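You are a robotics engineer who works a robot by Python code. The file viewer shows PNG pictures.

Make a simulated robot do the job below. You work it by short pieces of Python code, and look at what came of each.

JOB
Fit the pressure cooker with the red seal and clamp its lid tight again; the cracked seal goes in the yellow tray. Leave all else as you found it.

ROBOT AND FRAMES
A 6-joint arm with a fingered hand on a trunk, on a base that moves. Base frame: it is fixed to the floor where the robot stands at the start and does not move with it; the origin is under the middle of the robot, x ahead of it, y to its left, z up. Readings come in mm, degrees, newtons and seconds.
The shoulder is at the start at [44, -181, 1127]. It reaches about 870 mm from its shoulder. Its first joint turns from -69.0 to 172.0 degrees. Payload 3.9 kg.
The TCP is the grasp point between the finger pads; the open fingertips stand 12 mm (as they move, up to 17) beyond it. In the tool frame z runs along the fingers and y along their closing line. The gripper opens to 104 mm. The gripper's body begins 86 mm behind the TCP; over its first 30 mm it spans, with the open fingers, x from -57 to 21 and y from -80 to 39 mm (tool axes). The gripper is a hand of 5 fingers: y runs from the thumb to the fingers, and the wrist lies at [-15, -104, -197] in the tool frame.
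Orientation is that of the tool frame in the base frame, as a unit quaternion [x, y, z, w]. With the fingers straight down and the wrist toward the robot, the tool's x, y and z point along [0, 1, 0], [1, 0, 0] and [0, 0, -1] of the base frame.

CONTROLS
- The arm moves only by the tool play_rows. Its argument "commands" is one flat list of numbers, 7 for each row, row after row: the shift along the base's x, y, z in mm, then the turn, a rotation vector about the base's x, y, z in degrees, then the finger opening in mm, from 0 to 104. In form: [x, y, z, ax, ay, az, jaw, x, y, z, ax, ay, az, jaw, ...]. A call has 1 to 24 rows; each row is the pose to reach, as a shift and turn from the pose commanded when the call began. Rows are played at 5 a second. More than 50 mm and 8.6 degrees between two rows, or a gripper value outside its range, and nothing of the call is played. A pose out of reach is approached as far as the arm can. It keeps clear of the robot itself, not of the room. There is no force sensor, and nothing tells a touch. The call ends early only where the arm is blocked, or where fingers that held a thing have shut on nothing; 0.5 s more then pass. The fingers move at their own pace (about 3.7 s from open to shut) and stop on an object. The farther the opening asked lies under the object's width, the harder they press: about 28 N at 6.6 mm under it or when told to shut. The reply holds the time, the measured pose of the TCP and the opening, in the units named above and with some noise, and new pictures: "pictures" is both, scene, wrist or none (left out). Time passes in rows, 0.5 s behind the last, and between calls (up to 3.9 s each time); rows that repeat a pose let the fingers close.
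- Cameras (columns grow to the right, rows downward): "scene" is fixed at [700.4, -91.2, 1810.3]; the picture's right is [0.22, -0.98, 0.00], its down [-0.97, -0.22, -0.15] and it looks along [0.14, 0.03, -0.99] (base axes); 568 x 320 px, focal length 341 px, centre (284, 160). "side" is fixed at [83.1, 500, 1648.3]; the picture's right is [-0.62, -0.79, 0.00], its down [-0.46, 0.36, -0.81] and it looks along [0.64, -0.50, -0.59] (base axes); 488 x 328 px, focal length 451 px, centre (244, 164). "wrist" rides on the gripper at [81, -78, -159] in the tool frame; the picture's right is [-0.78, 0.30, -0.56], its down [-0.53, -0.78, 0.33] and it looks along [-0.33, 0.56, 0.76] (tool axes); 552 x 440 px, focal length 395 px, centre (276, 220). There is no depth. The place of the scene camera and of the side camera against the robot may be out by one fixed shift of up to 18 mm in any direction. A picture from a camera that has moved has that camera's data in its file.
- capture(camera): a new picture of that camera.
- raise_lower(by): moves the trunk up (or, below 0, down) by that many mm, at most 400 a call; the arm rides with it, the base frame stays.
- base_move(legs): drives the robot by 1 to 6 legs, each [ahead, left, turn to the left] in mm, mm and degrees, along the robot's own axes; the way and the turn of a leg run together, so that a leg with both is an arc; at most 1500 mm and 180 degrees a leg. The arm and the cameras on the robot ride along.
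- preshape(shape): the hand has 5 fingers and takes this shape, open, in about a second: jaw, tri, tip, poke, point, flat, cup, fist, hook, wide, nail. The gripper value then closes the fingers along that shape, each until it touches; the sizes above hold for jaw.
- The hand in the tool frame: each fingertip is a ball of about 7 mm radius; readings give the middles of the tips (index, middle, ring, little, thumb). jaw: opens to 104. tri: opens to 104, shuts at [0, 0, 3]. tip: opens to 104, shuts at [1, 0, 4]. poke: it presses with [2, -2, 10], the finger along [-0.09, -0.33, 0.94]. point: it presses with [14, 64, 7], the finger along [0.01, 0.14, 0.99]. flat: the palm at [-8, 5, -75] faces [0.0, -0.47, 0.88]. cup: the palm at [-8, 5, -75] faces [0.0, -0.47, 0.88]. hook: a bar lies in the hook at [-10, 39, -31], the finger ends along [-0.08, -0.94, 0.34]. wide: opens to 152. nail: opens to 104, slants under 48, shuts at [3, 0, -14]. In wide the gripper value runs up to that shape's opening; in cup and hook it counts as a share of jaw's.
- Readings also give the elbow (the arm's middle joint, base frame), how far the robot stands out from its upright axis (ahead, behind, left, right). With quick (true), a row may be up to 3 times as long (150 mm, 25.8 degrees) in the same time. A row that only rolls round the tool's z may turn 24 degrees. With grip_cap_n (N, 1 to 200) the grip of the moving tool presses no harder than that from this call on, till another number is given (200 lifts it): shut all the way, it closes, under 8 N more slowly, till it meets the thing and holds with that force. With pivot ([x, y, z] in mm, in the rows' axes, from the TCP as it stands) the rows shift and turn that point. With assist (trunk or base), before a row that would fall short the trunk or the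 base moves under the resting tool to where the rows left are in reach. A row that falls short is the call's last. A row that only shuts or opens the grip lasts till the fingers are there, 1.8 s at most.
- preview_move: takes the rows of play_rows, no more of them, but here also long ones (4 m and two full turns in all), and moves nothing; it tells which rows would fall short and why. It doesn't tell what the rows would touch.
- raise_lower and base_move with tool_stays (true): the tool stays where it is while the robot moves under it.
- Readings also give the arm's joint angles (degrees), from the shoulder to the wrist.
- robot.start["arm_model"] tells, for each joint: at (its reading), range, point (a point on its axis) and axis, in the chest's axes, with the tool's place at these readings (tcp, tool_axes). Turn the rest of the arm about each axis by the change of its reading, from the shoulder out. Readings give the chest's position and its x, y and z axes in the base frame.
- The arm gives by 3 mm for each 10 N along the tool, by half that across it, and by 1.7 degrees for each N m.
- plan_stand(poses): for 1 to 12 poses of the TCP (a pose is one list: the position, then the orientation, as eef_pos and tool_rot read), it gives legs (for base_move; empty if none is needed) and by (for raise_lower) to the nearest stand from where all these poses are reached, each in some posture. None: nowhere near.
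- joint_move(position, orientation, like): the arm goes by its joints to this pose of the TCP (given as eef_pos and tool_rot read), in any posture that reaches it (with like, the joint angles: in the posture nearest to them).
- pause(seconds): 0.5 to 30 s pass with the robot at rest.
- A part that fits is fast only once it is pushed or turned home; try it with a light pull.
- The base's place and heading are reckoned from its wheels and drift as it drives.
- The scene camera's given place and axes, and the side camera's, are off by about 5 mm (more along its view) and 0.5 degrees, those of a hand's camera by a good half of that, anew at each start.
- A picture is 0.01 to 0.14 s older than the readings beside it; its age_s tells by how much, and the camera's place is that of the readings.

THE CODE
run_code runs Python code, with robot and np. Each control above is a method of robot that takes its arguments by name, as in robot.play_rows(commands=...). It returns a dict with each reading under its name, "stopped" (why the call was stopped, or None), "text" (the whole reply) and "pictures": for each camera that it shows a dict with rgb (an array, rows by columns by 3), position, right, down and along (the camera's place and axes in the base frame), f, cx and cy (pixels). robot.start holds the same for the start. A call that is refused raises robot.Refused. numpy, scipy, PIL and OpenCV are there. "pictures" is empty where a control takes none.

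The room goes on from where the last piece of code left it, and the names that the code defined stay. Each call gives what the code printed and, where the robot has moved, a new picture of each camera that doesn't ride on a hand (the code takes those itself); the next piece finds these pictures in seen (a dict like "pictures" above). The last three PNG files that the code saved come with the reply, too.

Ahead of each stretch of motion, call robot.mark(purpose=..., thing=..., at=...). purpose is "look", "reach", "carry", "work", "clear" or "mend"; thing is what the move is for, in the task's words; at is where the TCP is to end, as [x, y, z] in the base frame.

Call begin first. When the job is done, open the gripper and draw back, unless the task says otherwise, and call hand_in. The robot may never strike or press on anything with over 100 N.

Request:
begin()

```text
The code runs in /workdir/runs/start0.
time: 0.0
eef_pos: [569.3, -390.8, 938.3]
tool_rot: [0.708, 0.707, 0.0, -0.001]
opening: 103.5
shape: jaw
fingertips: [[5.4, 57.5, 3.1], [-11.0, 59.3, 4.2], [-28.2, 58.9, -0.2], [-43.2, 57.0, -18.9], [-0.2, -58.4, 1.9]]
joint angles: [44.9, 32.9, 0.0, 102.7, 33.5, -101.2, 6.9]
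elbow: [239.4, -361.1, 923.6]
trunk travel left (down, up): [-236.0, 221.0]
robot x, y, heading: [-0.6, -1.2, 0.2]
stands out: [646.0, 284.0, 284.0, 453.0]
chest position: [7.5, -3.5, 1129.8]
chest axes: [[0.9915, 0.0004, -0.1304], [0.0, 1.0, 0.0032], [0.1304, -0.0032, 0.9915]]
at 0 s; pictures: scene, side
```

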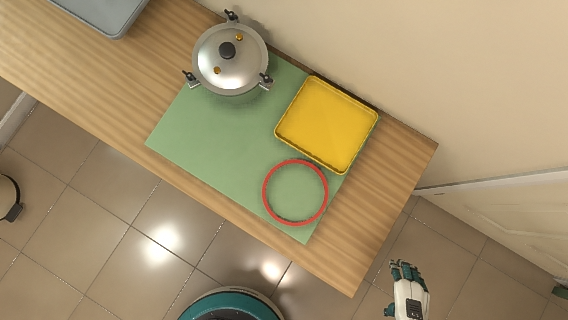

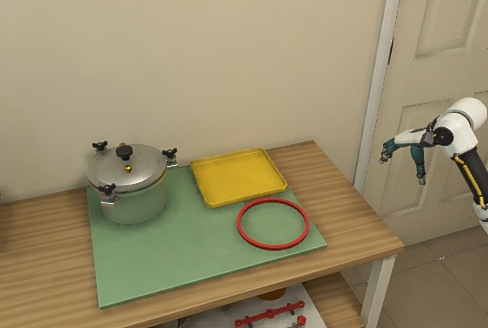

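```python
import numpy as np, cv2
from PIL import Image
s=robot.start
print({k:v for k,v in s.items() if k not in('pictures',)})
for k,p in s['pictures'].items():
    print(k,{a:b for a,b in p.items() if a!='rgb'})
def up(p,name,box=None,sc=3):
    im=Image.fromarray(np.asarray(p['rgb']).astype(np.uint8))
    if box: im=im.crop(box)
    im=im.resize((int(im.width*sc),int(im.height*sc)),Image.LANCZOS); im.save(name)
up(s['pictures']['scene'],'a.png',(150,0,330,130),7)
up(s['pictures']['side'],'b.png',(60,120,220,240),8)
w=robot.capture(camera='wrist')
up(w['pictures']['wrist'],'c.png',None,2)
```

```text
{'stopped': None, 'text': 'time: 0.0\neef_pos: [569.3, -390.8, 938.3]\ntool_rot: [0.708, 0.707, 0.0, -0.001]\nopening: 103.5\nshape: jaw\nfingertips: [[5.4, 57.5, 3.1], [-11.0, 59.3, 4.2], [-28.2, 58.9, -0.2], [-43.2, 57.0, -18.9], [-0.2, -58.4, 1.9]]\njoint angles: [44.9, 32.9, 0.0, 102.7, 33.5, -101.2, 6.9]\nelbow: [239.4, -361.1, 923.6]\ntrunk travel left (down, up): [-236.0, 221.0]\nrobot x, y, heading: [-0.6, -1.2, 0.2]\nstands out: [646.0, 284.0, 284.0, 453.0]\nchest position: [7.5, -3.5, 1129.8]\nchest axes: [[0.9915, 0.0004, -0.1304], [0.0, 1.0, 0.0032], [0.1304, -0.0032, 0.9915]]', 'time': 0.0, 'eef_pos': [569.3, -390.8, 938.3], 'tool_rot': [0.708, 0.707, 0.0, -0.001], 'opening': 103.5, 'shape': 'jaw', 'fingertips': [[5.4, 57.5, 3.1], [-11.0, 59.3, 4.2], [-28.2, 58.9, -0.2], [-43.2, 57.0, -18.9], [-0.2, -58.4, 1.9]], 'joint angles': [44.9, 32.9, 0.0, 102.7, 33.5, -101.2, 6.9], 'elbow': [239.4, -361.1, 923.6], 'trunk travel left (down, up)': [-236.0, 221.0], 'robot x, y, heading': [-0.6, -1.2, 0.2], 'stands out': [646.0, 284.0, 284.0, 453.0], 'chest position': [7.5, -3.5, 1129.8], 'chest axes': [[0.9915, 0.0004, -0.1304], [0.0, 1.0, 0.0032], [0.1304, -0.0032, 0.9915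]], 'arm_model': {'at': [44.94, 32.91, 0.0, 102.72, 33.51, -101.19, 6.88], 'range': [[-66.0, 170.0], [-23.0, 147.0], [0.0, 0.0], [2.0, 144.0], [-164.0, 164.0], [-115.0, 115.0], [-172.0, 172.0]], 'point': [[37.5, -108.0, 1.2], [37.5, -177.7, 1.4], [96.5, -231.8, -57.3], [255.2, -358.1, -173.1], [331.3, -362.1, -106.1], [451.6, -398.3, 68.5], [490.2, -398.5, 29.3]], 'axis': [[-0.0004, -1.0, 0.0032], [-0.7064, -0.002, -0.7078], [0.0, 0.0, 0.0], [-0.3849, -0.8382, 0.3864], [0.5583, 0.122, 0.8206], [0.0848, -0.9923, 0.0898], [0.7013, -0.0046, -0.7129]], 'slides': [False, False, False, False, False, False, False], 'tcp': [581.0, -384.4, -113.4], 'tool_axes': [[0.0006, 1.0, -0.0059], [0.9914, 0.0002, 0.131], [0.131, -0.0059, -0.9914]]}}
scene {'position': array([ 700.4,  -91.2, 1810.3]), 'right': array([ 0.2174, -0.9761,  0.    ]), 'down': array([-0.9657, -0.2151, -0.1453]), 'along': array([ 0.1418,  0.0316, -0.9894]), 'f': 341.1, 'cx': 284.0, 'cy': 160.0, 'age_s': 0.08}
wrist {'position': array([ 491. , -310.1, 1095.3]), 'right': array([ 0.2981, -0.776 ,  0.5558]), 'down': array([-0.7772, -0.5354, -0.3307]), 'along': array([ 0.5543, -0.3334, -0.7627]), 'f': 395.0, 'cx': 276.0, 'cy': 220.0, 'age_s': 0.037}
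side {'position': array([  83.1,  500. , 1648.3]), 'right': array([-0.6176, -0.7865,  0.    ]), 'down': array([-0.4603,  0.3615, -0.8108]), 'along': array([ 0.6377, -0.5008, -0.5853]), 'f': 450.6, 'cx': 244.0, 'cy': 164.0, 'age_s': 0.096}
at 0 s; pictures: a.png, b.png, c.png
```

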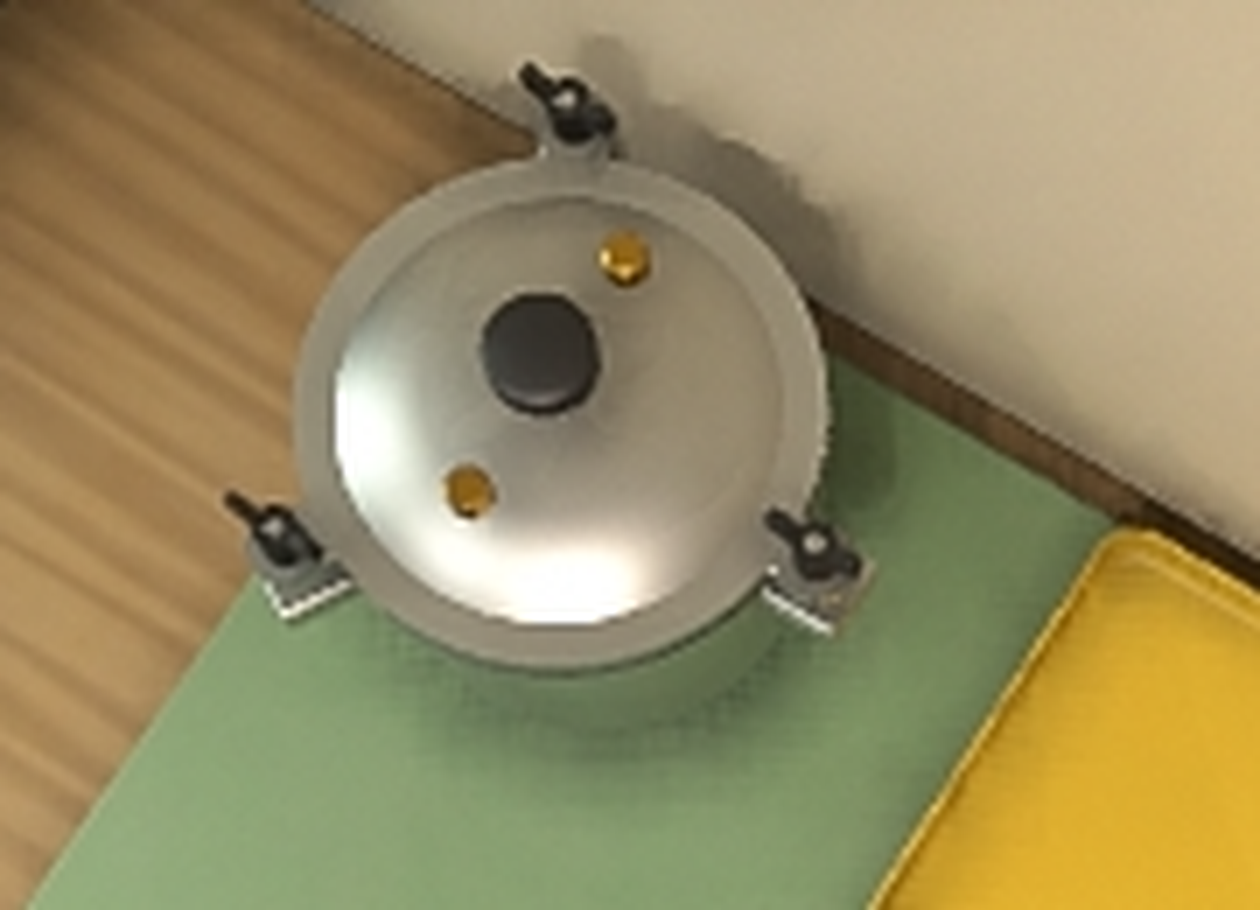

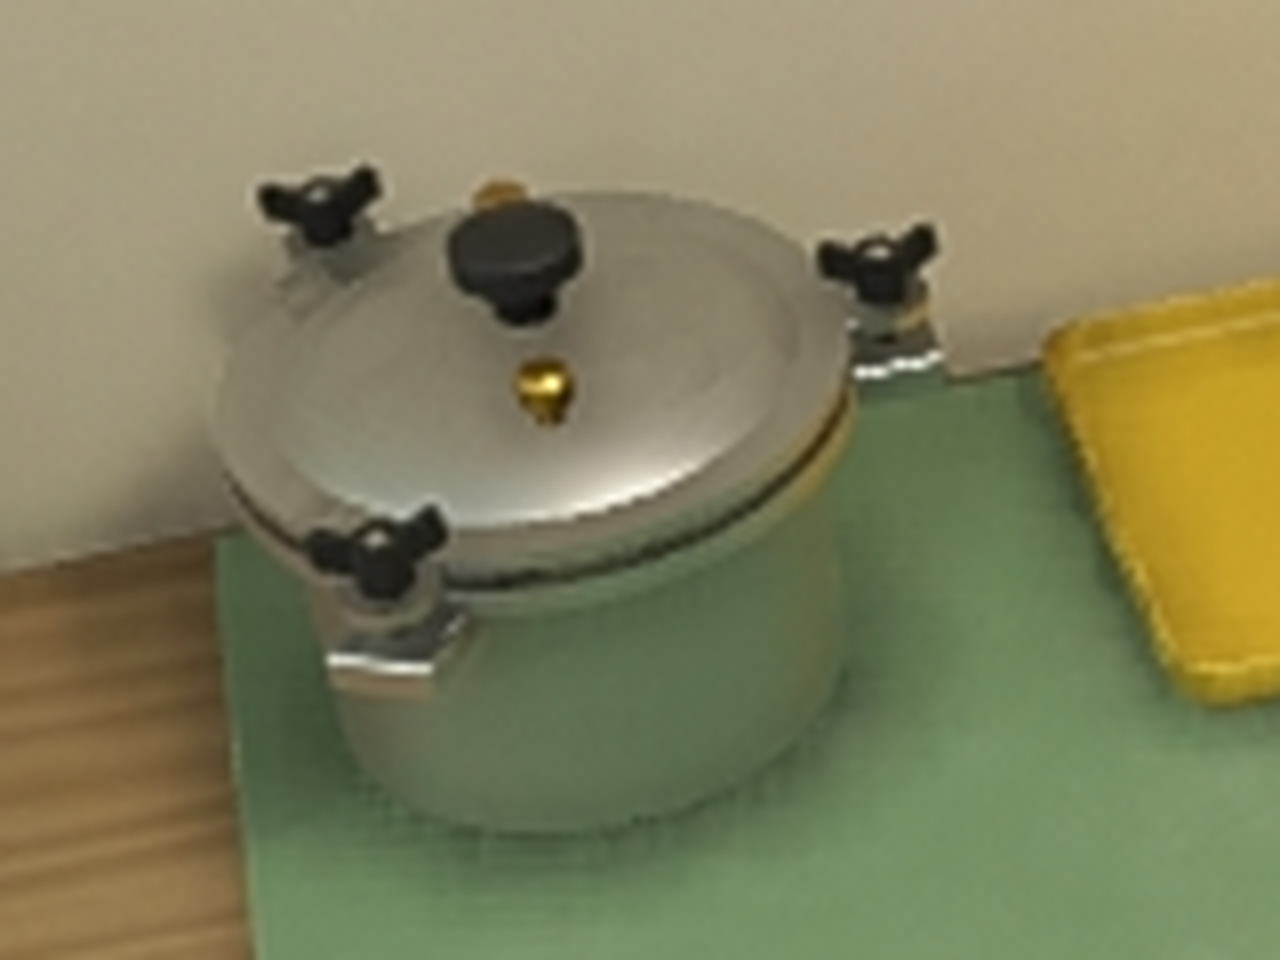

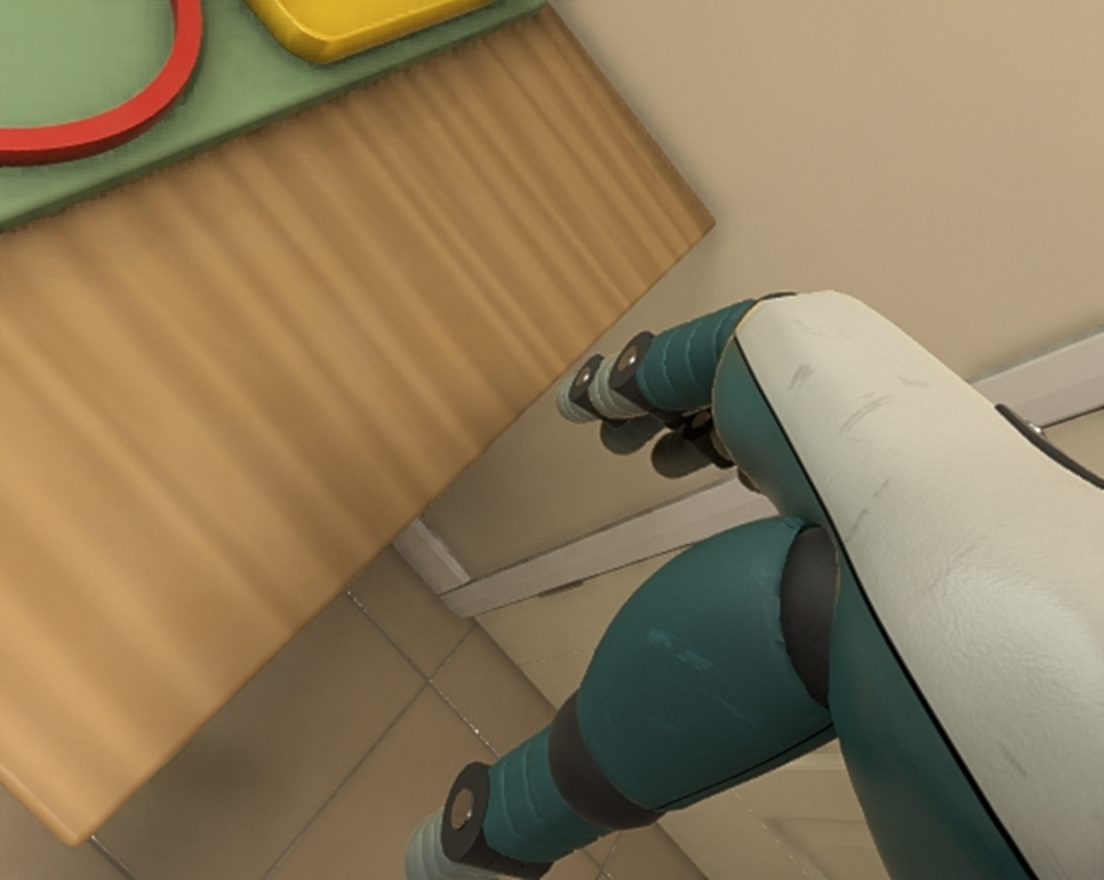

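```python
def avg(cam,n=8):
    ps=[robot.capture(camera=cam)['pictures'][cam] for _ in range(n)]
    p=dict(ps[-1]); p['rgb']=np.mean([q['rgb'].astype(float) for q in ps],0)
    for k in('position','right','down','along'): p[k]=np.mean([q[k] for q in ps],0)
    return p
SC=avg('scene');SD=avg('side');W0=avg('wrist',3)
def ray(p,u,v):
    d=np.array(p['along'])+(u-p['cx'])/p['f']*np.array(p['right'])+(v-p['cy'])/p['f']*np.array(p['down'])
    return np.array(p['position'],float),d/np.linalg.norm(d)
def tri(*obs):
    A=np.zeros((3,3));b=np.zeros(3);rs=[]
    for p,u,v in obs:
        o,d=ray(p,u,v);M=np.eye(3)-np.outer(d,d);A+=M;b+=M@o;rs.append((o,M))
    x=np.linalg.solve(A,b)
    return x.round(1),[round(float(np.linalg.norm(M@(x-o))),1) for o,M in rs]
def onz(p,u,v,z):
    o,d=ray(p,u,v);return o+d*(z-o[2])/d[2]
def proj(p,X):
    d=np.asarray(X,float)-p['position'];z=d@p['along']
    return np.stack([p['cx']+p['f']*(d@p['right'])/z,p['cy']+p['f']*(d@p['down'])/z],-1)
a=lambda u,v:(SC,150+u/7,v/7)
b=lambda u,v:(SD,60+u/8,120+v/8)
print('nutA far',tri(a(567,97),b(319,190)))
print('nutB left',tri(a(273,527),b(378,535)))
print('nutC right',tri(a(815,541),b(878,250)))
print('knob',tri(a(540,350),b(515,238)))
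print('valve',tri(a(468,488),b(545,380)))
up(SC,'a.png',(120,40,450,310),4)
up(SD,'b.png',(60,120,420,328),3.5)
```

```text
nutA far (array([1183.4,  162.1,  946.1]), [4.1, 4.1])
nutB left (array([988.5, 228.7, 945. ]), [4.6, 4.6])
nutC right (array([1027. ,   26.5,  946.7]), [4.8, 4.8])
knob (array([1065.6,  138.4,  977.9]), [4.0, 4.0])
valve (array([1015.1,  156.7,  957. ]), [4.8, 4.8])
at 0 s; pictures: a.png, b.png
```

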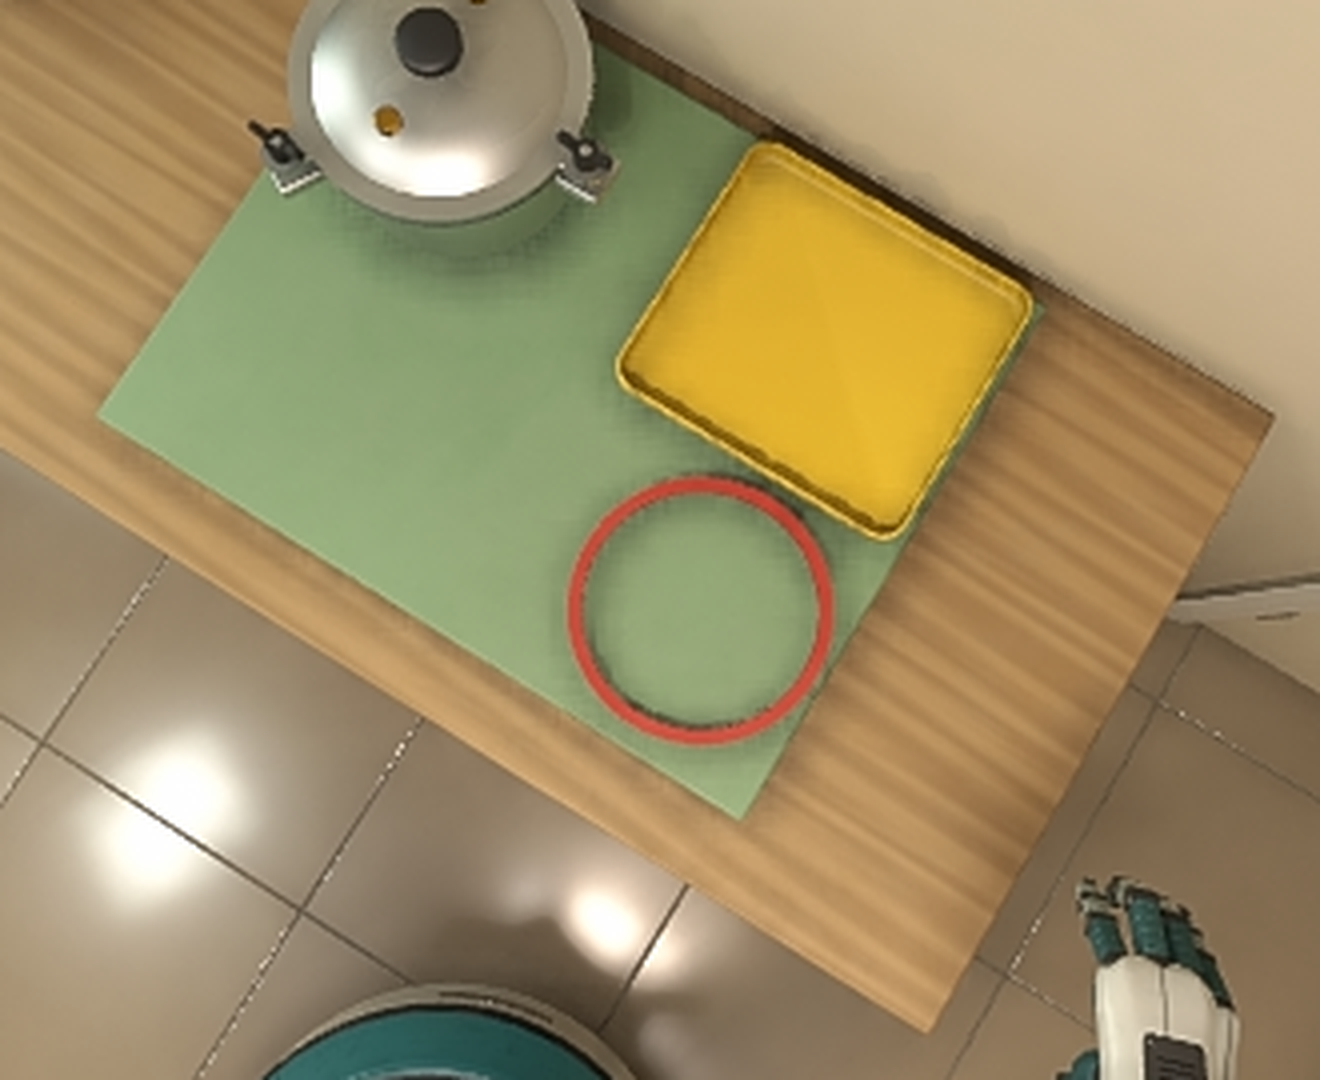

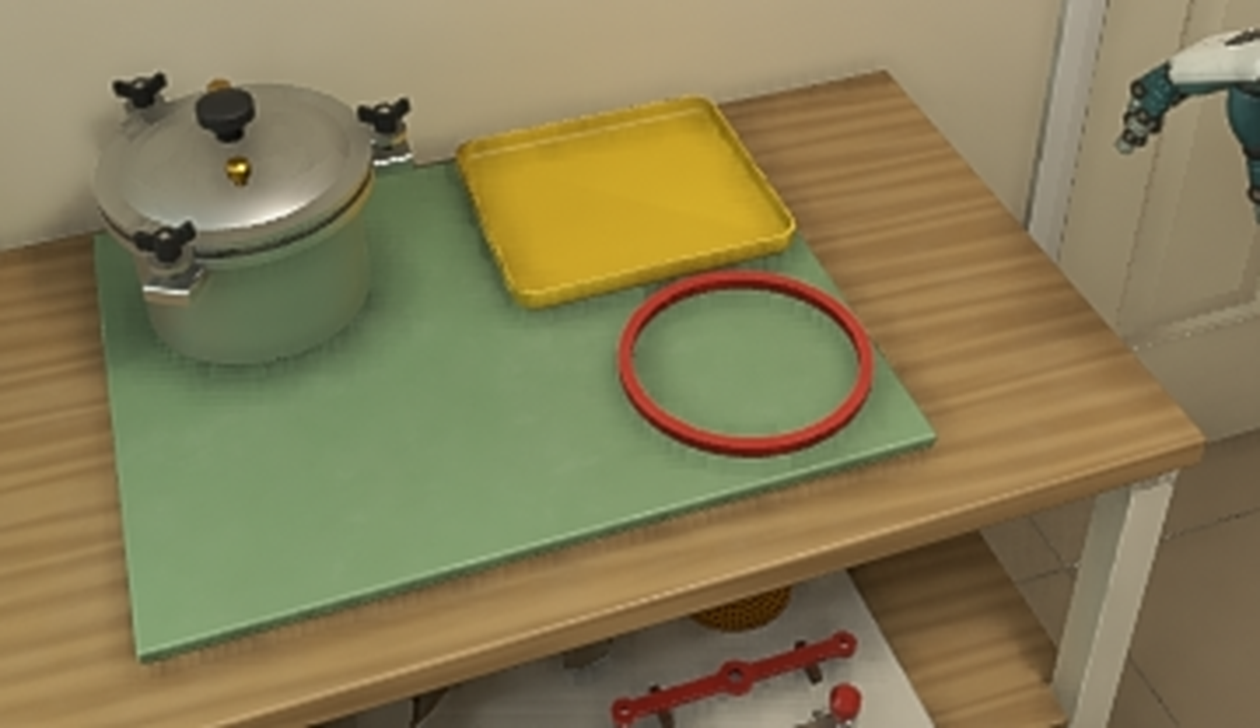

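```python
a=lambda u,v:(SC,120+u/4-.5,40+v/4-.5)
b=lambda u,v:(SD,60+u/3.5-.5,120+v/3.5-.5)
c=lambda u,v:(W0,u/2-.5,v/2-.5)
print('mat FL',tri(a(98,414),b(140,656)))
print('mat FR',tri(a(741,820),b(935,436)))
print('table FR',tri(a(930,1033),b(1204,436)))
print('table BR',tri(a(1274,414),b(886,70)))
print('table FR w',tri(a(930,1033),c(78,846)),tri(b(1204,436),c(78,846)))
print('table BR w',tri(a(1274,414),c(716,221)),tri(b(886,70),c(716,221)))
print('tray FL',tri(a(620,375),b(523,298)))
print('tray FR',tri(a(888,540),b(795,226)))
print('tray BL',tri(a(762,141),b(459,146)))
print('tray BR',tri(a(1033,300),b(706,96)))
print('ring c',tri(a(701,610),b(746,359)))
print('index tip',tri(a(1088,897),b(1126,146)))
from scipy.spatial.transform import Rotation as Rot
R=Rot.from_quat(s['tool_rot']).as_matrix()
for t in s['fingertips']:
    X=np.array(s['eef_pos'])+R@t
    print(X,(proj(SC,X)-[120,40]+.5)*4,(proj(SD,X)-[60,120]+.5)*3.5,(proj(W0,X)+.5)*2)
up(SC,'a.png',(360,240,460,320),10)
up(SD,'b.png',(360,80,488,240),7)
```

```text
mat FL (array([801.2, 366.9, 779.7]), [7.7, 7.7])
mat FR (array([ 610.3, -177.9,  788.6]), [8.5, 8.5])
table FR (array([ 491.2, -344.1,  778.1]), [9.7, 9.7])
table BR (array([ 994.7, -513.1,  786.1]), [8.9, 8.9])
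table FR w (array([ 484.1, -354.1,  705.6]), [0.6, 0.6]) (array([ 483.8, -345.6,  784.8]), [1.7, 1.7])
table BR w (array([1012.2, -524.2,  746.8]), [1.6, 1.6]) (array([ 983.9, -515.8,  777.8]), [10.5, 10.5])
tray FL (array([913.6, -17.8, 804.7]), [6.0, 6.0])
tray FR (array([ 831.3, -237.7,  822.3]), [7.8, 7.8])
tray BL (array([1112.5,  -84.4,  816.3]), [6.3, 6.3])
tray BR (array([1032.4, -308.8,  819.8]), [7.4, 7.4])
ring c (array([ 753.5, -116.3,  797.7]), [7.8, 7.8])
index tip (array([ 626.3, -378.5,  956.2]), [7.1, 7.1])
[ 626.8031445 -385.4768406  935.1263039] [1095.36897121  903.71281545] [1116.73871304  166.03443051] [588.3197107  397.62592888]
[ 628.57839067 -401.87779434  934.00059634] [1121.34114228  906.47571952] [1128.15667766  158.39418769] [630.60245928 425.71977228]
[ 628.16027805 -419.08341847  938.37685958] [1151.11977016  914.58276813] [1143.65186233  146.03738554] [683.18917934 453.4032672 ]
[ 626.26547786 -434.10715463  957.05832323] [1186.27516627  928.58224419] [1162.34338227  120.50085668] [765.73946547 465.87156556]
[ 510.89715017 -390.91482648  936.48232369] [1072.08084219 1098.84902997] [1251.94709415  236.52272122] [455.54418229 839.8419366 ]
at 0 s; pictures: a.png, b.png
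```

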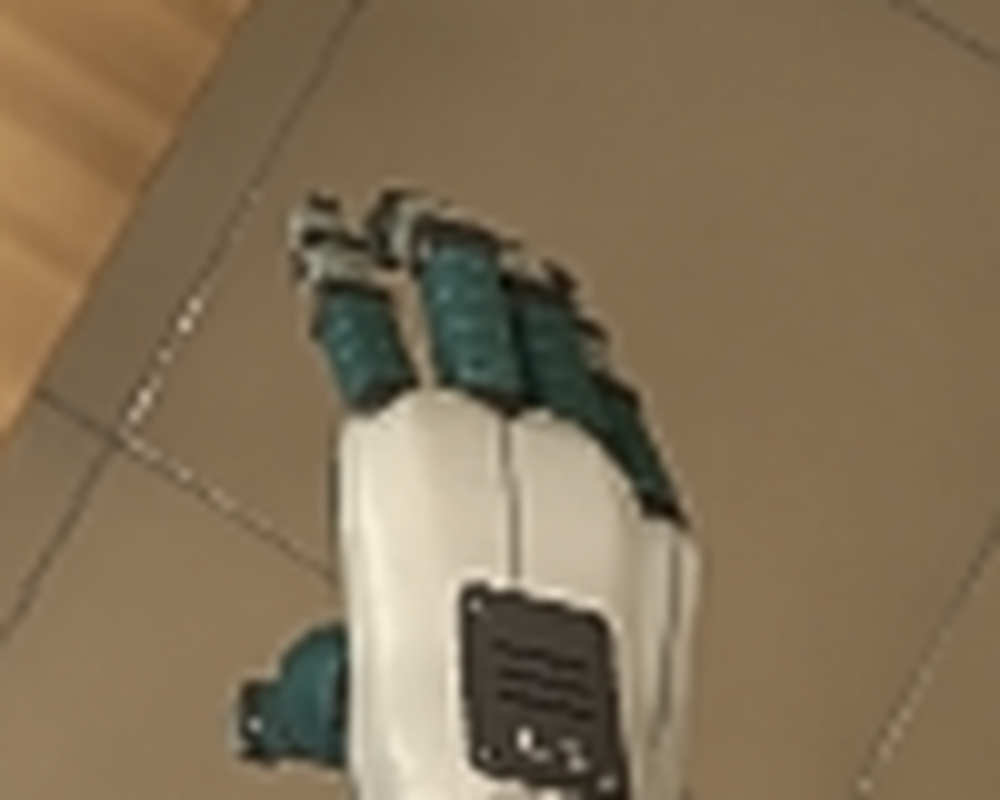

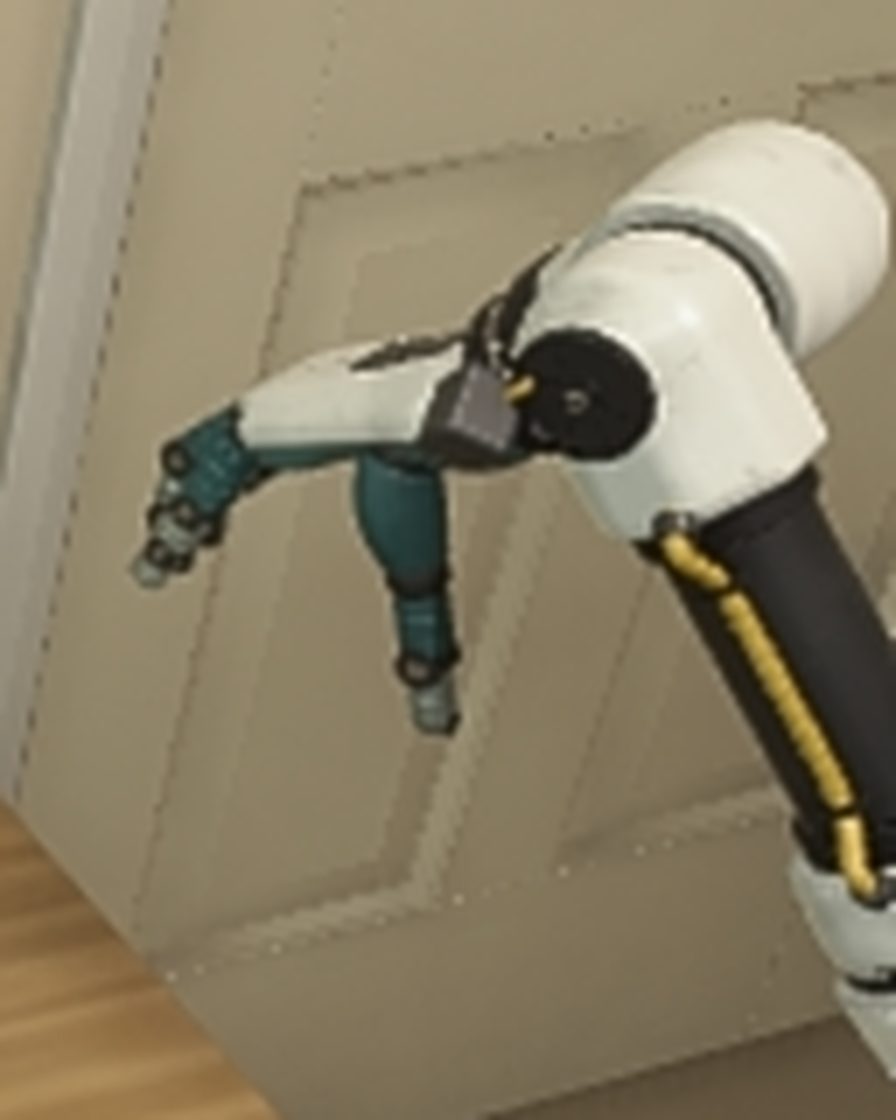

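```python
AM=s['arm_model']
q0=np.array(AM['at']);PT=np.array(AM['point'],float);AX=np.array(AM['axis'],float);RG=np.array(AM['range'])
tcp0=np.array(AM['tcp']);TA0=np.array(AM['tool_axes']).T
J=[0,1,3,4,5,6]
def rodr(ax,t):
    ax=ax/np.linalg.norm(ax);K=np.array([[0,-ax[2],ax[1]],[ax[2],0,-ax[0]],[-ax[1],ax[0],0]])
    return np.eye(3)+np.sin(t)*K+(1-np.cos(t))*K@K
def fk(q,full=False):
    Rm=np.eye(3);t=np.zeros(3);ps=[];axs=[]
    for j in J:
        ps.append(Rm@PT[j]+t);axs.append(Rm@AX[j])
        Rj=rodr(AX[j],np.radians(q[j]-q0[j]))
        t=t+Rm@(PT[j]-Rj@PT[j]);Rm=Rm@Rj
    if full: return Rm@tcp0+t,Rm@TA0,np.array(ps),np.array(axs)
    return Rm@tcp0+t,Rm@TA0
def ik(p,Rt,q,chest,it=60):
    cp,cR=chest
    p=cR.T@(np.asarray(p)-cp);Rt=cR.T@Rt;q=np.array(q,float)
    for i in range(it):
        x,Rm,ps,axs=fk(q,True)
        e=np.r_[p-x,200*Rot.from_matrix(Rt@Rm.T).as_rotvec()]
        if np.linalg.norm(e)<.05:break
        Jm=np.r_[np.cross(axs,x-ps).T,200*axs.T]
        dq=np.degrees(Jm.T@np.linalg.solve(Jm@Jm.T+25*np.eye(6),e))
        m=np.abs(dq).max()
        if m>15:dq*=15/m
        q[J]+=dq;q=np.clip(q,RG[:,0],RG[:,1])
    return q,np.linalg.norm(e)
def Rz(d): return Rot.from_euler('z',d,degrees=True).as_matrix()
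RD=np.array([[0,1,0],[1,0,0],[0,0,-1.]]).T
def Rdown(yaw): return Rz(yaw)@RD
def quat(Rm): return Rot.from_matrix(Rm).as_quat().tolist()
NA=np.array([1183,162,935.]);NB=np.array([988,229,935.]);NC=np.array([1027,26,935.])
for nm,P in(('A',NA),('B',NB),('C',NC)):
    for ys in([-19],[-64,-19,26],[-109,-19,71]):
        print(nm,ys,{k:v for k,v in robot.plan_stand(poses=[list(P)+quat(Rdown(y)) for y in ys]).items() if k in('text',)})
print(robot.plan_stand(poses=[list(P)+quat(Rdown(y)) for y in (-60,30) for P in(NA,NB,NC,[753,-116,775],[970,-160,790])])['text'])
x,Rm,ps,axs=fk(q0,True);print(ps,axs)
for e in (2,10,20,30,40,60,90,120,144):
    q=q0.copy();q[3]=e;x,Rm,ps,axs=fk(q,True);print(e,np.linalg.norm(ps[4]-ps[1]))
print(TA0.T@(PT[5]-tcp0),TA0.T@(PT[6]-tcp0),TA0.T@AX[6])
```

```text
A [-19] {'text': 'legs: [[450.0, 450.0, 0.0], [0.0, 0.0, 30.0]]\nby: 0.0'}
A [-64, -19, 26] {'text': 'legs: [[450.0, 450.0, 0.0], [0.0, 0.0, 30.0]]\nby: -100.0'}
A [-109, -19, 71] {'text': 'legs: None\nby: None'}
B [-19] {'text': 'legs: [[375.0, 300.0, 0.0]]\nby: 0.0'}
B [-64, -19, 26] {'text': 'legs: [[375.0, 300.0, 0.0], [0.0, 0.0, 15.0]]\nby: 0.0'}
B [-109, -19, 71] {'text': 'legs: [[375.0, 450.0, 0.0], [0.0, 0.0, 30.0]]\nby: -200.0'}
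C [-19] {'text': 'legs: [[375.0, 225.0, 0.0]]\nby: 0.0'}
C [-64, -19, 26] {'text': 'legs: [[375.0, 225.0, 0.0], [0.0, 0.0, 15.0]]\nby: 0.0'}
C [-109, -19, 71] {'text': 'legs: [[375.0, 225.0, 0.0], [0.0, 0.0, 30.0]]\nby: -100.0'}
legs: None
by: None
[[  37.5 -108.     1.2]
 [  37.5 -177.7    1.4]
 [ 255.2 -358.1 -173.1]
 [ 331.3 -362.1 -106.1]
 [ 451.6 -398.3   68.5]
 [ 490.2 -398.5   29.3]] [[-4.000e-04 -1.000e+00  3.200e-03]
 [-7.064e-01 -2.000e-03 -7.078e-01]
 [-3.849e-01 -8.382e-01  3.864e-01]
 [ 5.583e-01  1.220e-01  8.206e-01]
 [ 8.480e-02 -9.923e-01  8.980e-02]
 [ 7.013e-01 -4.600e-03 -7.129e-01]]
2 638.4643156728795
10 642.7765666177218
20 643.7959037235357
30 639.9529594207401
40 631.2776620219125
60 599.7378274628189
90 519.0768018425861
120 403.71597420458386
144 292.18375314964624
[ -15.05085 -104.46104 -197.20505] [ -14.99641  -71.32824 -153.28439] [2.689000e-05 6.018780e-01 7.986665e-01]
at 0 s; pictures: scene, side
```

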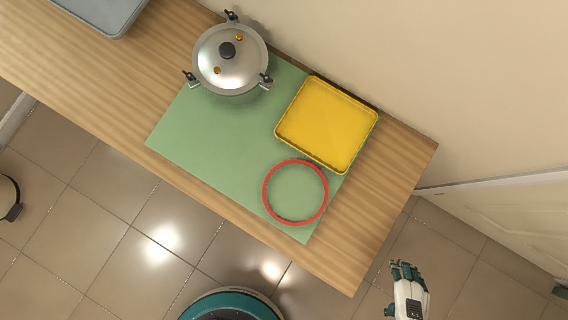

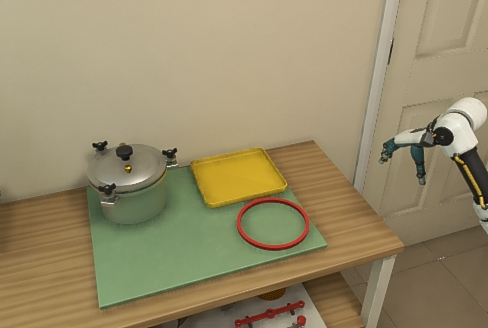

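```python
def zoom(p,c,r,sc,g=1.0):
    im=np.clip(np.asarray(p['rgb'],float),0,255)
    im=(255*(im/255)**g).astype(np.uint8)
    return Image.fromarray(im).crop((c[0]-r,c[1]-r,c[0]+r,c[1]+r)).resize((2*r*sc,2*r*sc),Image.BICUBIC)
def tile(ims,name,cols=3):
    w,h=ims[0].size;rows=(len(ims)+cols-1)//cols
    T=Image.new('RGB',(w*cols,h*rows))
    for i,im in enumerate(ims):T.paste(im,(w*(i%cols),h*(i//cols)))
    T.save(name)
SC=avg('scene',16);SD=avg('side',16)
tile([zoom(SC,(231,17),16,14,.8),zoom(SC,(191,79),16,14,.8),zoom(SC,(266,81),16,14,.8),zoom(SD,(101,149),16,14,.8),zoom(SD,(108,196),16,14,.8),zoom(SD,(170,158),16,14,.8)],'a.png')
```

```text
at 0 s; pictures: a.png
```

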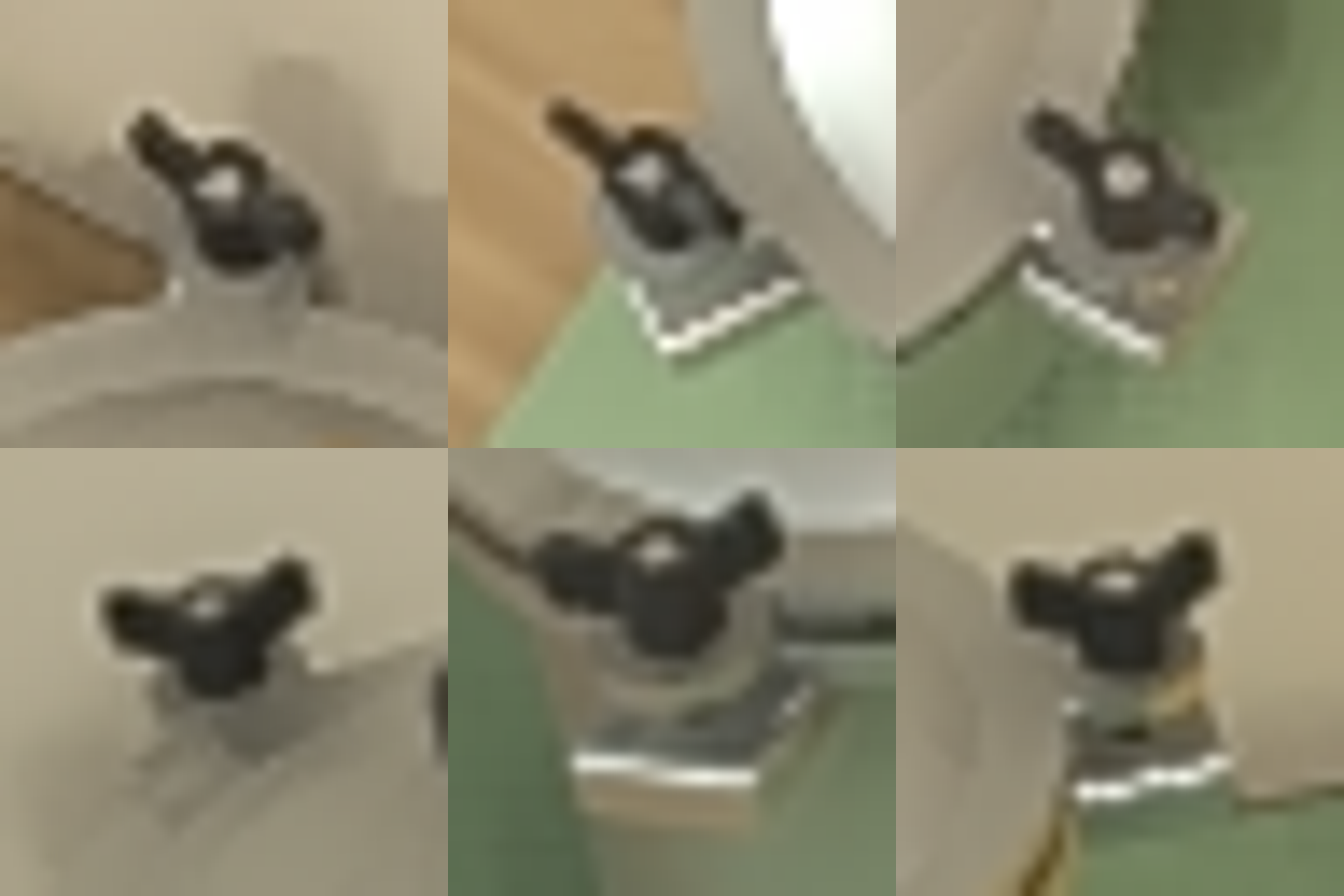

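```python
th=np.radians(-19.0);ND=np.array([np.cos(th),np.sin(th),0]);LT=np.array([-np.sin(th),np.cos(th),0])
def dl(X):return np.round([X@ND,X@LT,X[2]],1)
up(W0,'a.png',(160,220,320,340),8)
up(SC,'b.png',(380,120,568,320),5)
for z in (750,760,770,780):
    print(z,[dl(onz(*c(*uv),z)) for uv in((78,846),(716,221),(548,5),(0,770))])
    print('  sc',[dl(onz(*a(*uv),z)) for uv in((930,1033),(1274,414),(0,450),(590,0))])
print([dl(onz(*c(*uv),0)) for uv in((393,541),(447,612),(470,622),(560,718))])
```

```text
750 [array([ 571.7, -171.9,  750. ]), array([1123.6, -167.3,  750. ]), array([1120.5,   37.2,  750. ]), array([ 571.9, -134.8,  750. ])]
  sc [array([ 578.3, -164.7,  750. ]), array([1126. , -163.6,  750. ]), array([574.9, 678.6, 750. ]), array([1139. ,  482.5,  750. ])]
760 [array([ 571.5, -170.7,  760. ]), array([1107.4, -166.3,  760. ]), array([1104.4,   32.3,  760. ]), array([ 571.7, -134.7,  760. ])]
  sc [array([ 579.4, -161.8,  760. ]), array([1121.9, -160.7,  760. ]), array([576. , 673.5, 760. ]), array([1134.8,  479.3,  760. ])]
770 [array([ 571.3, -169.6,  770. ]), array([1091.3, -165.4,  770. ]), array([1088.3,   27.3,  770. ]), array([ 571.5, -134.7,  770. ])]
  sc [array([ 580.4, -158.9,  770. ]), array([1117.8, -157.8,  770. ]), array([577.1, 668.4, 770. ]), array([1130.6,  476.1,  770. ])]
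780 [array([ 571.2, -168.5,  780. ]), array([1075.1, -164.4,  780. ]), array([1072.2,   22.4,  780. ]), array([ 571.3, -134.6,  780. ])]
  sc [array([ 581.5, -156. ,  780. ]), array([1113.7, -154.9,  780. ]), array([578.2, 663.4, 780. ]), array([1126.4,  472.9,  780. ])]
[array([1106.7, -255.1,    0. ]), array([1095. , -390.9,    0. ]), array([1112.4, -428.7,    0. ]), array([1117.8, -643.1,    0. ])]
at 0 s; pictures: a.png, b.png
```

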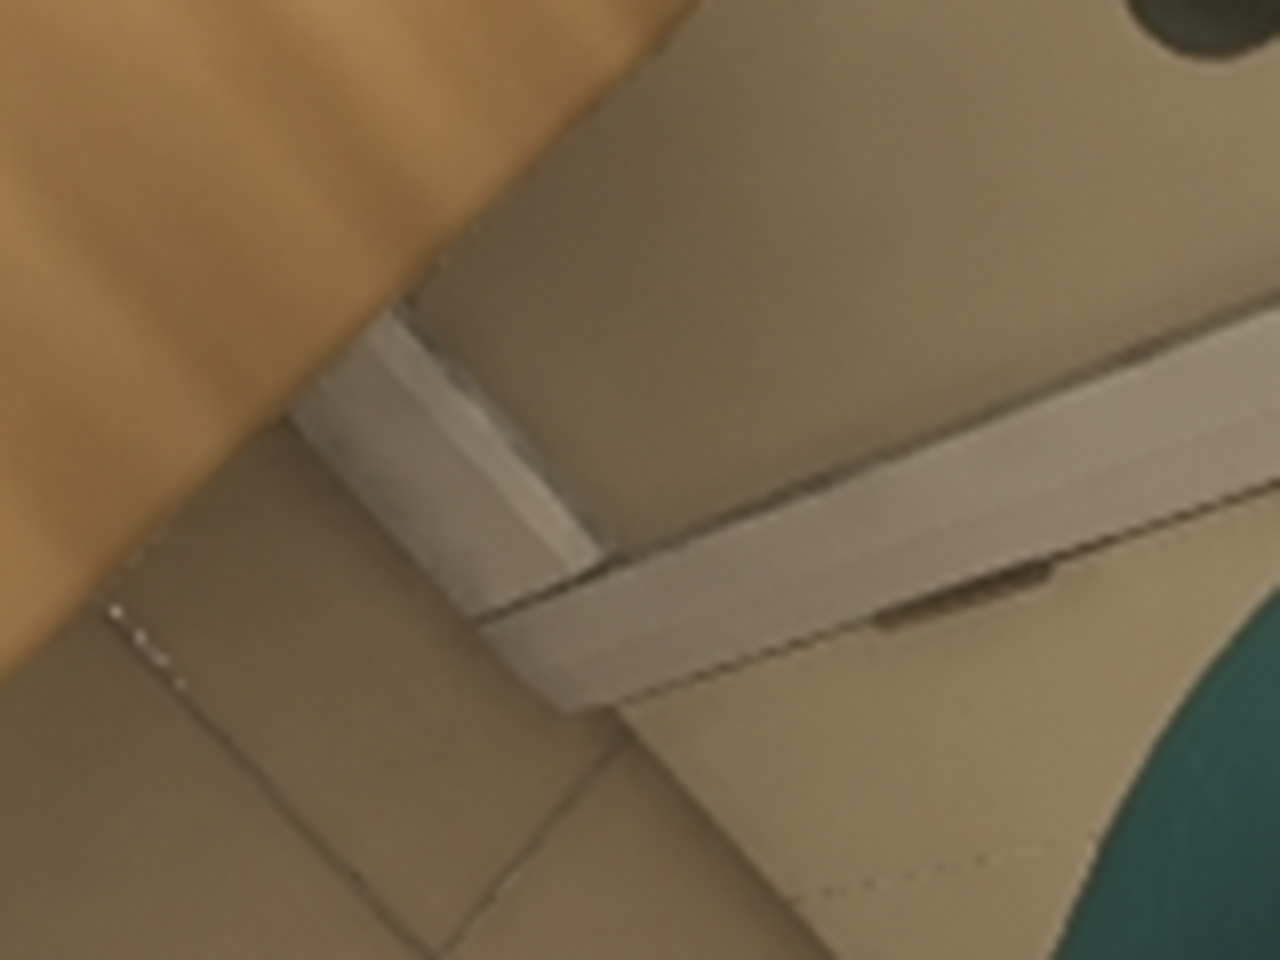

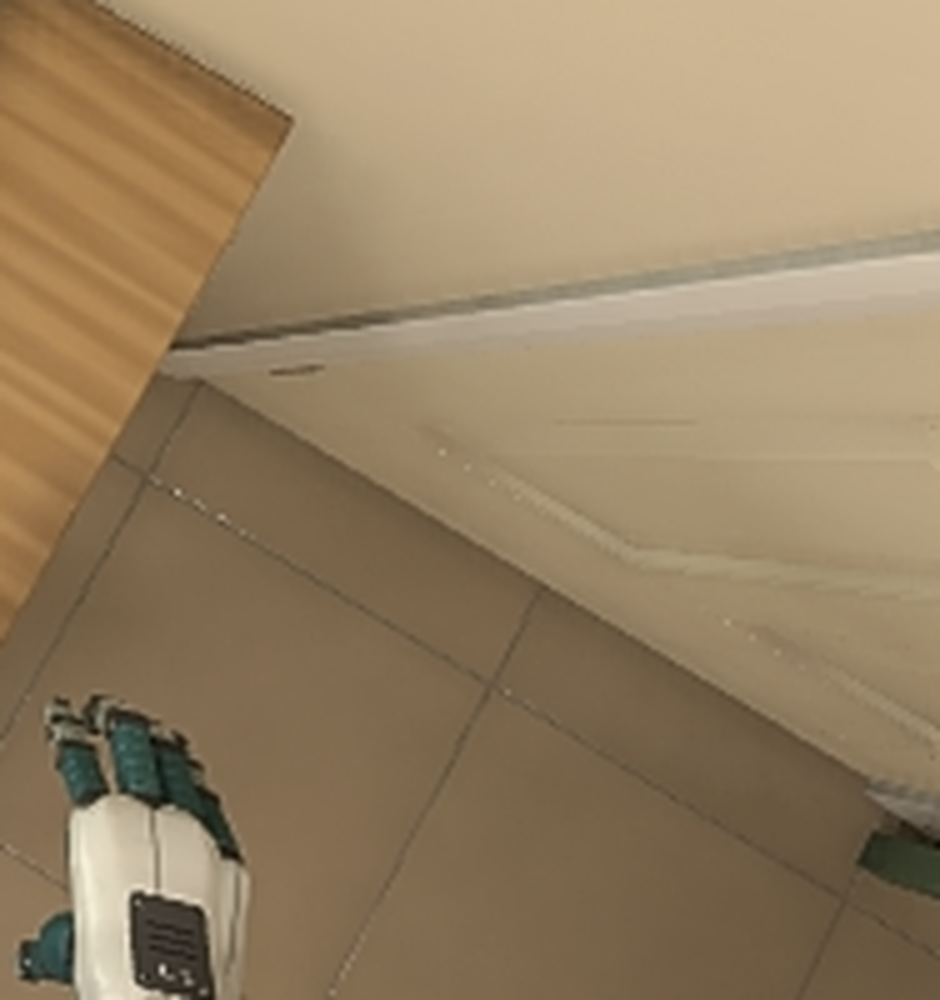

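```python
def W(d,l,z):return ND*d+LT*l+np.array([0,0,z])
cp0=np.array(s['chest position']);cR0=np.array(s['chest axes']).T
def chest_at(d,l,h,dz=0):
    return (W(d,l,0)+Rz(h)@cp0+[0,0,dz],Rz(h)@cR0)
def yawrange(P,ch,step=10,Rf=Rdown):
    sh=ch[0]+ch[1]@PT[1];y0=np.degrees(np.arctan2(*(P-sh)[[1,0]]));y0=round((y0+19)/step)*step-19
    q,e=ik(P,Rf(y0),q0,ch,100)
    if e>1:return None
    out=[];el=ch[0]+ch[1]@fk(q,True)[2][2]
    for sg in(-1,1):
        qq=q.copy();y=y0
        while abs(y-y0)<200:
            q2,e=ik(P,Rf(y+sg*step),qq,ch,30)
            if e>1 or q2[3]<22:break
            qq=q2;y+=sg*step
        out.append(y+19)
    return out,dl(el).astype(int).tolist()
pts=dict(A=W(1065,548,915),B=W(865,545,915),C=W(965,365,915),ring=W(660,135,765),tray=W(880,160,775),lid=W(720,500,820))
for h in (-19,11,41,61):
  for l in (400,500,600):
    ch=chest_at(265,l,h)
    print(h,l,dl(ch[0]+ch[1]@PT[1]))
    print('    ',{k:yawrange(P,ch) for k,P in pts.items()})
```

```text
-19 400 [ 309.9  218.8 1125.7]
     {'A': None, 'B': None, 'C': ([0, 70], [585, 335, 980]), 'ring': ([-100, 100], [293, 172, 797]), 'tray': ([-120, 100], [496, 224, 850]), 'lid': None}
-19 500 [ 309.9  318.8 1125.7]
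     {'A': None, 'B': None, 'C': ([-70, 70], [591, 384, 962]), 'ring': ([-90, -10], [272, 125, 858]), 'tray': ([-110, 80], [496, 252, 858]), 'lid': None}
-19 600 [ 309.9  418.8 1125.7]
     {'A': None, 'B': None, 'C': ([-80, 60], [597, 413, 959]), 'ring': None, 'tray': ([-100, 50], [494, 282, 885]), 'lid': None}
11 400 [ 394.4  265.5 1125.7]
     {'A': ([0, 40], [680, 414, 1046]), 'B': ([-50, 90], [566, 432, 895]), 'C': ([-60, 100], [641, 268, 903]), 'ring': None, 'tray': None, 'lid': None}
11 500 [ 394.4  365.5 1125.7]
     {'A': ([-40, 60], [687, 452, 995]), 'B': ([-40, 90], [585, 451, 867]), 'C': ([-60, 90], [631, 258, 919]), 'ring': None, 'tray': None, 'lid': ([0, 130], [407, 429, 800])}
11 600 [ 394.4  465.5 1125.7]
     {'A': ([-60, 60], [687, 489, 971]), 'B': ([0, 110], [597, 409, 869]), 'C': ([-60, 0], [598, 238, 994]), 'ring': None, 'tray': None, 'lid': None}
41 400 [ 444.3  348.3 1125.7]
     {'A': ([-60, 90], [739, 340, 973]), 'B': None, 'C': None, 'ring': None, 'tray': None, 'lid': None}
41 500 [ 444.3  448.3 1125.7]
     {'A': None, 'B': None, 'C': None, 'ring': None, 'tray': None, 'lid': None}
41 600 [ 444.3  548.3 1125.7]
     {'A': None, 'B': None, 'C': None, 'ring': None, 'tray': None, 'lid': None}
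61 400 [ 451.2  412.7 1125.7]
     {'A': None, 'B': None, 'C': None, 'ring': None, 'tray': None, 'lid': None}
61 500 [ 451.2  512.7 1125.7]
     {'A': None, 'B': None, 'C': None, 'ring': None, 'tray': None, 'lid': None}
61 600 [ 451.2  612.7 1125.7]
     {'A': None, 'B': None, 'C': None, 'ring': None, 'tray': None, 'lid': None}
at 0 s; pictures: none, as the robot has not moved
```

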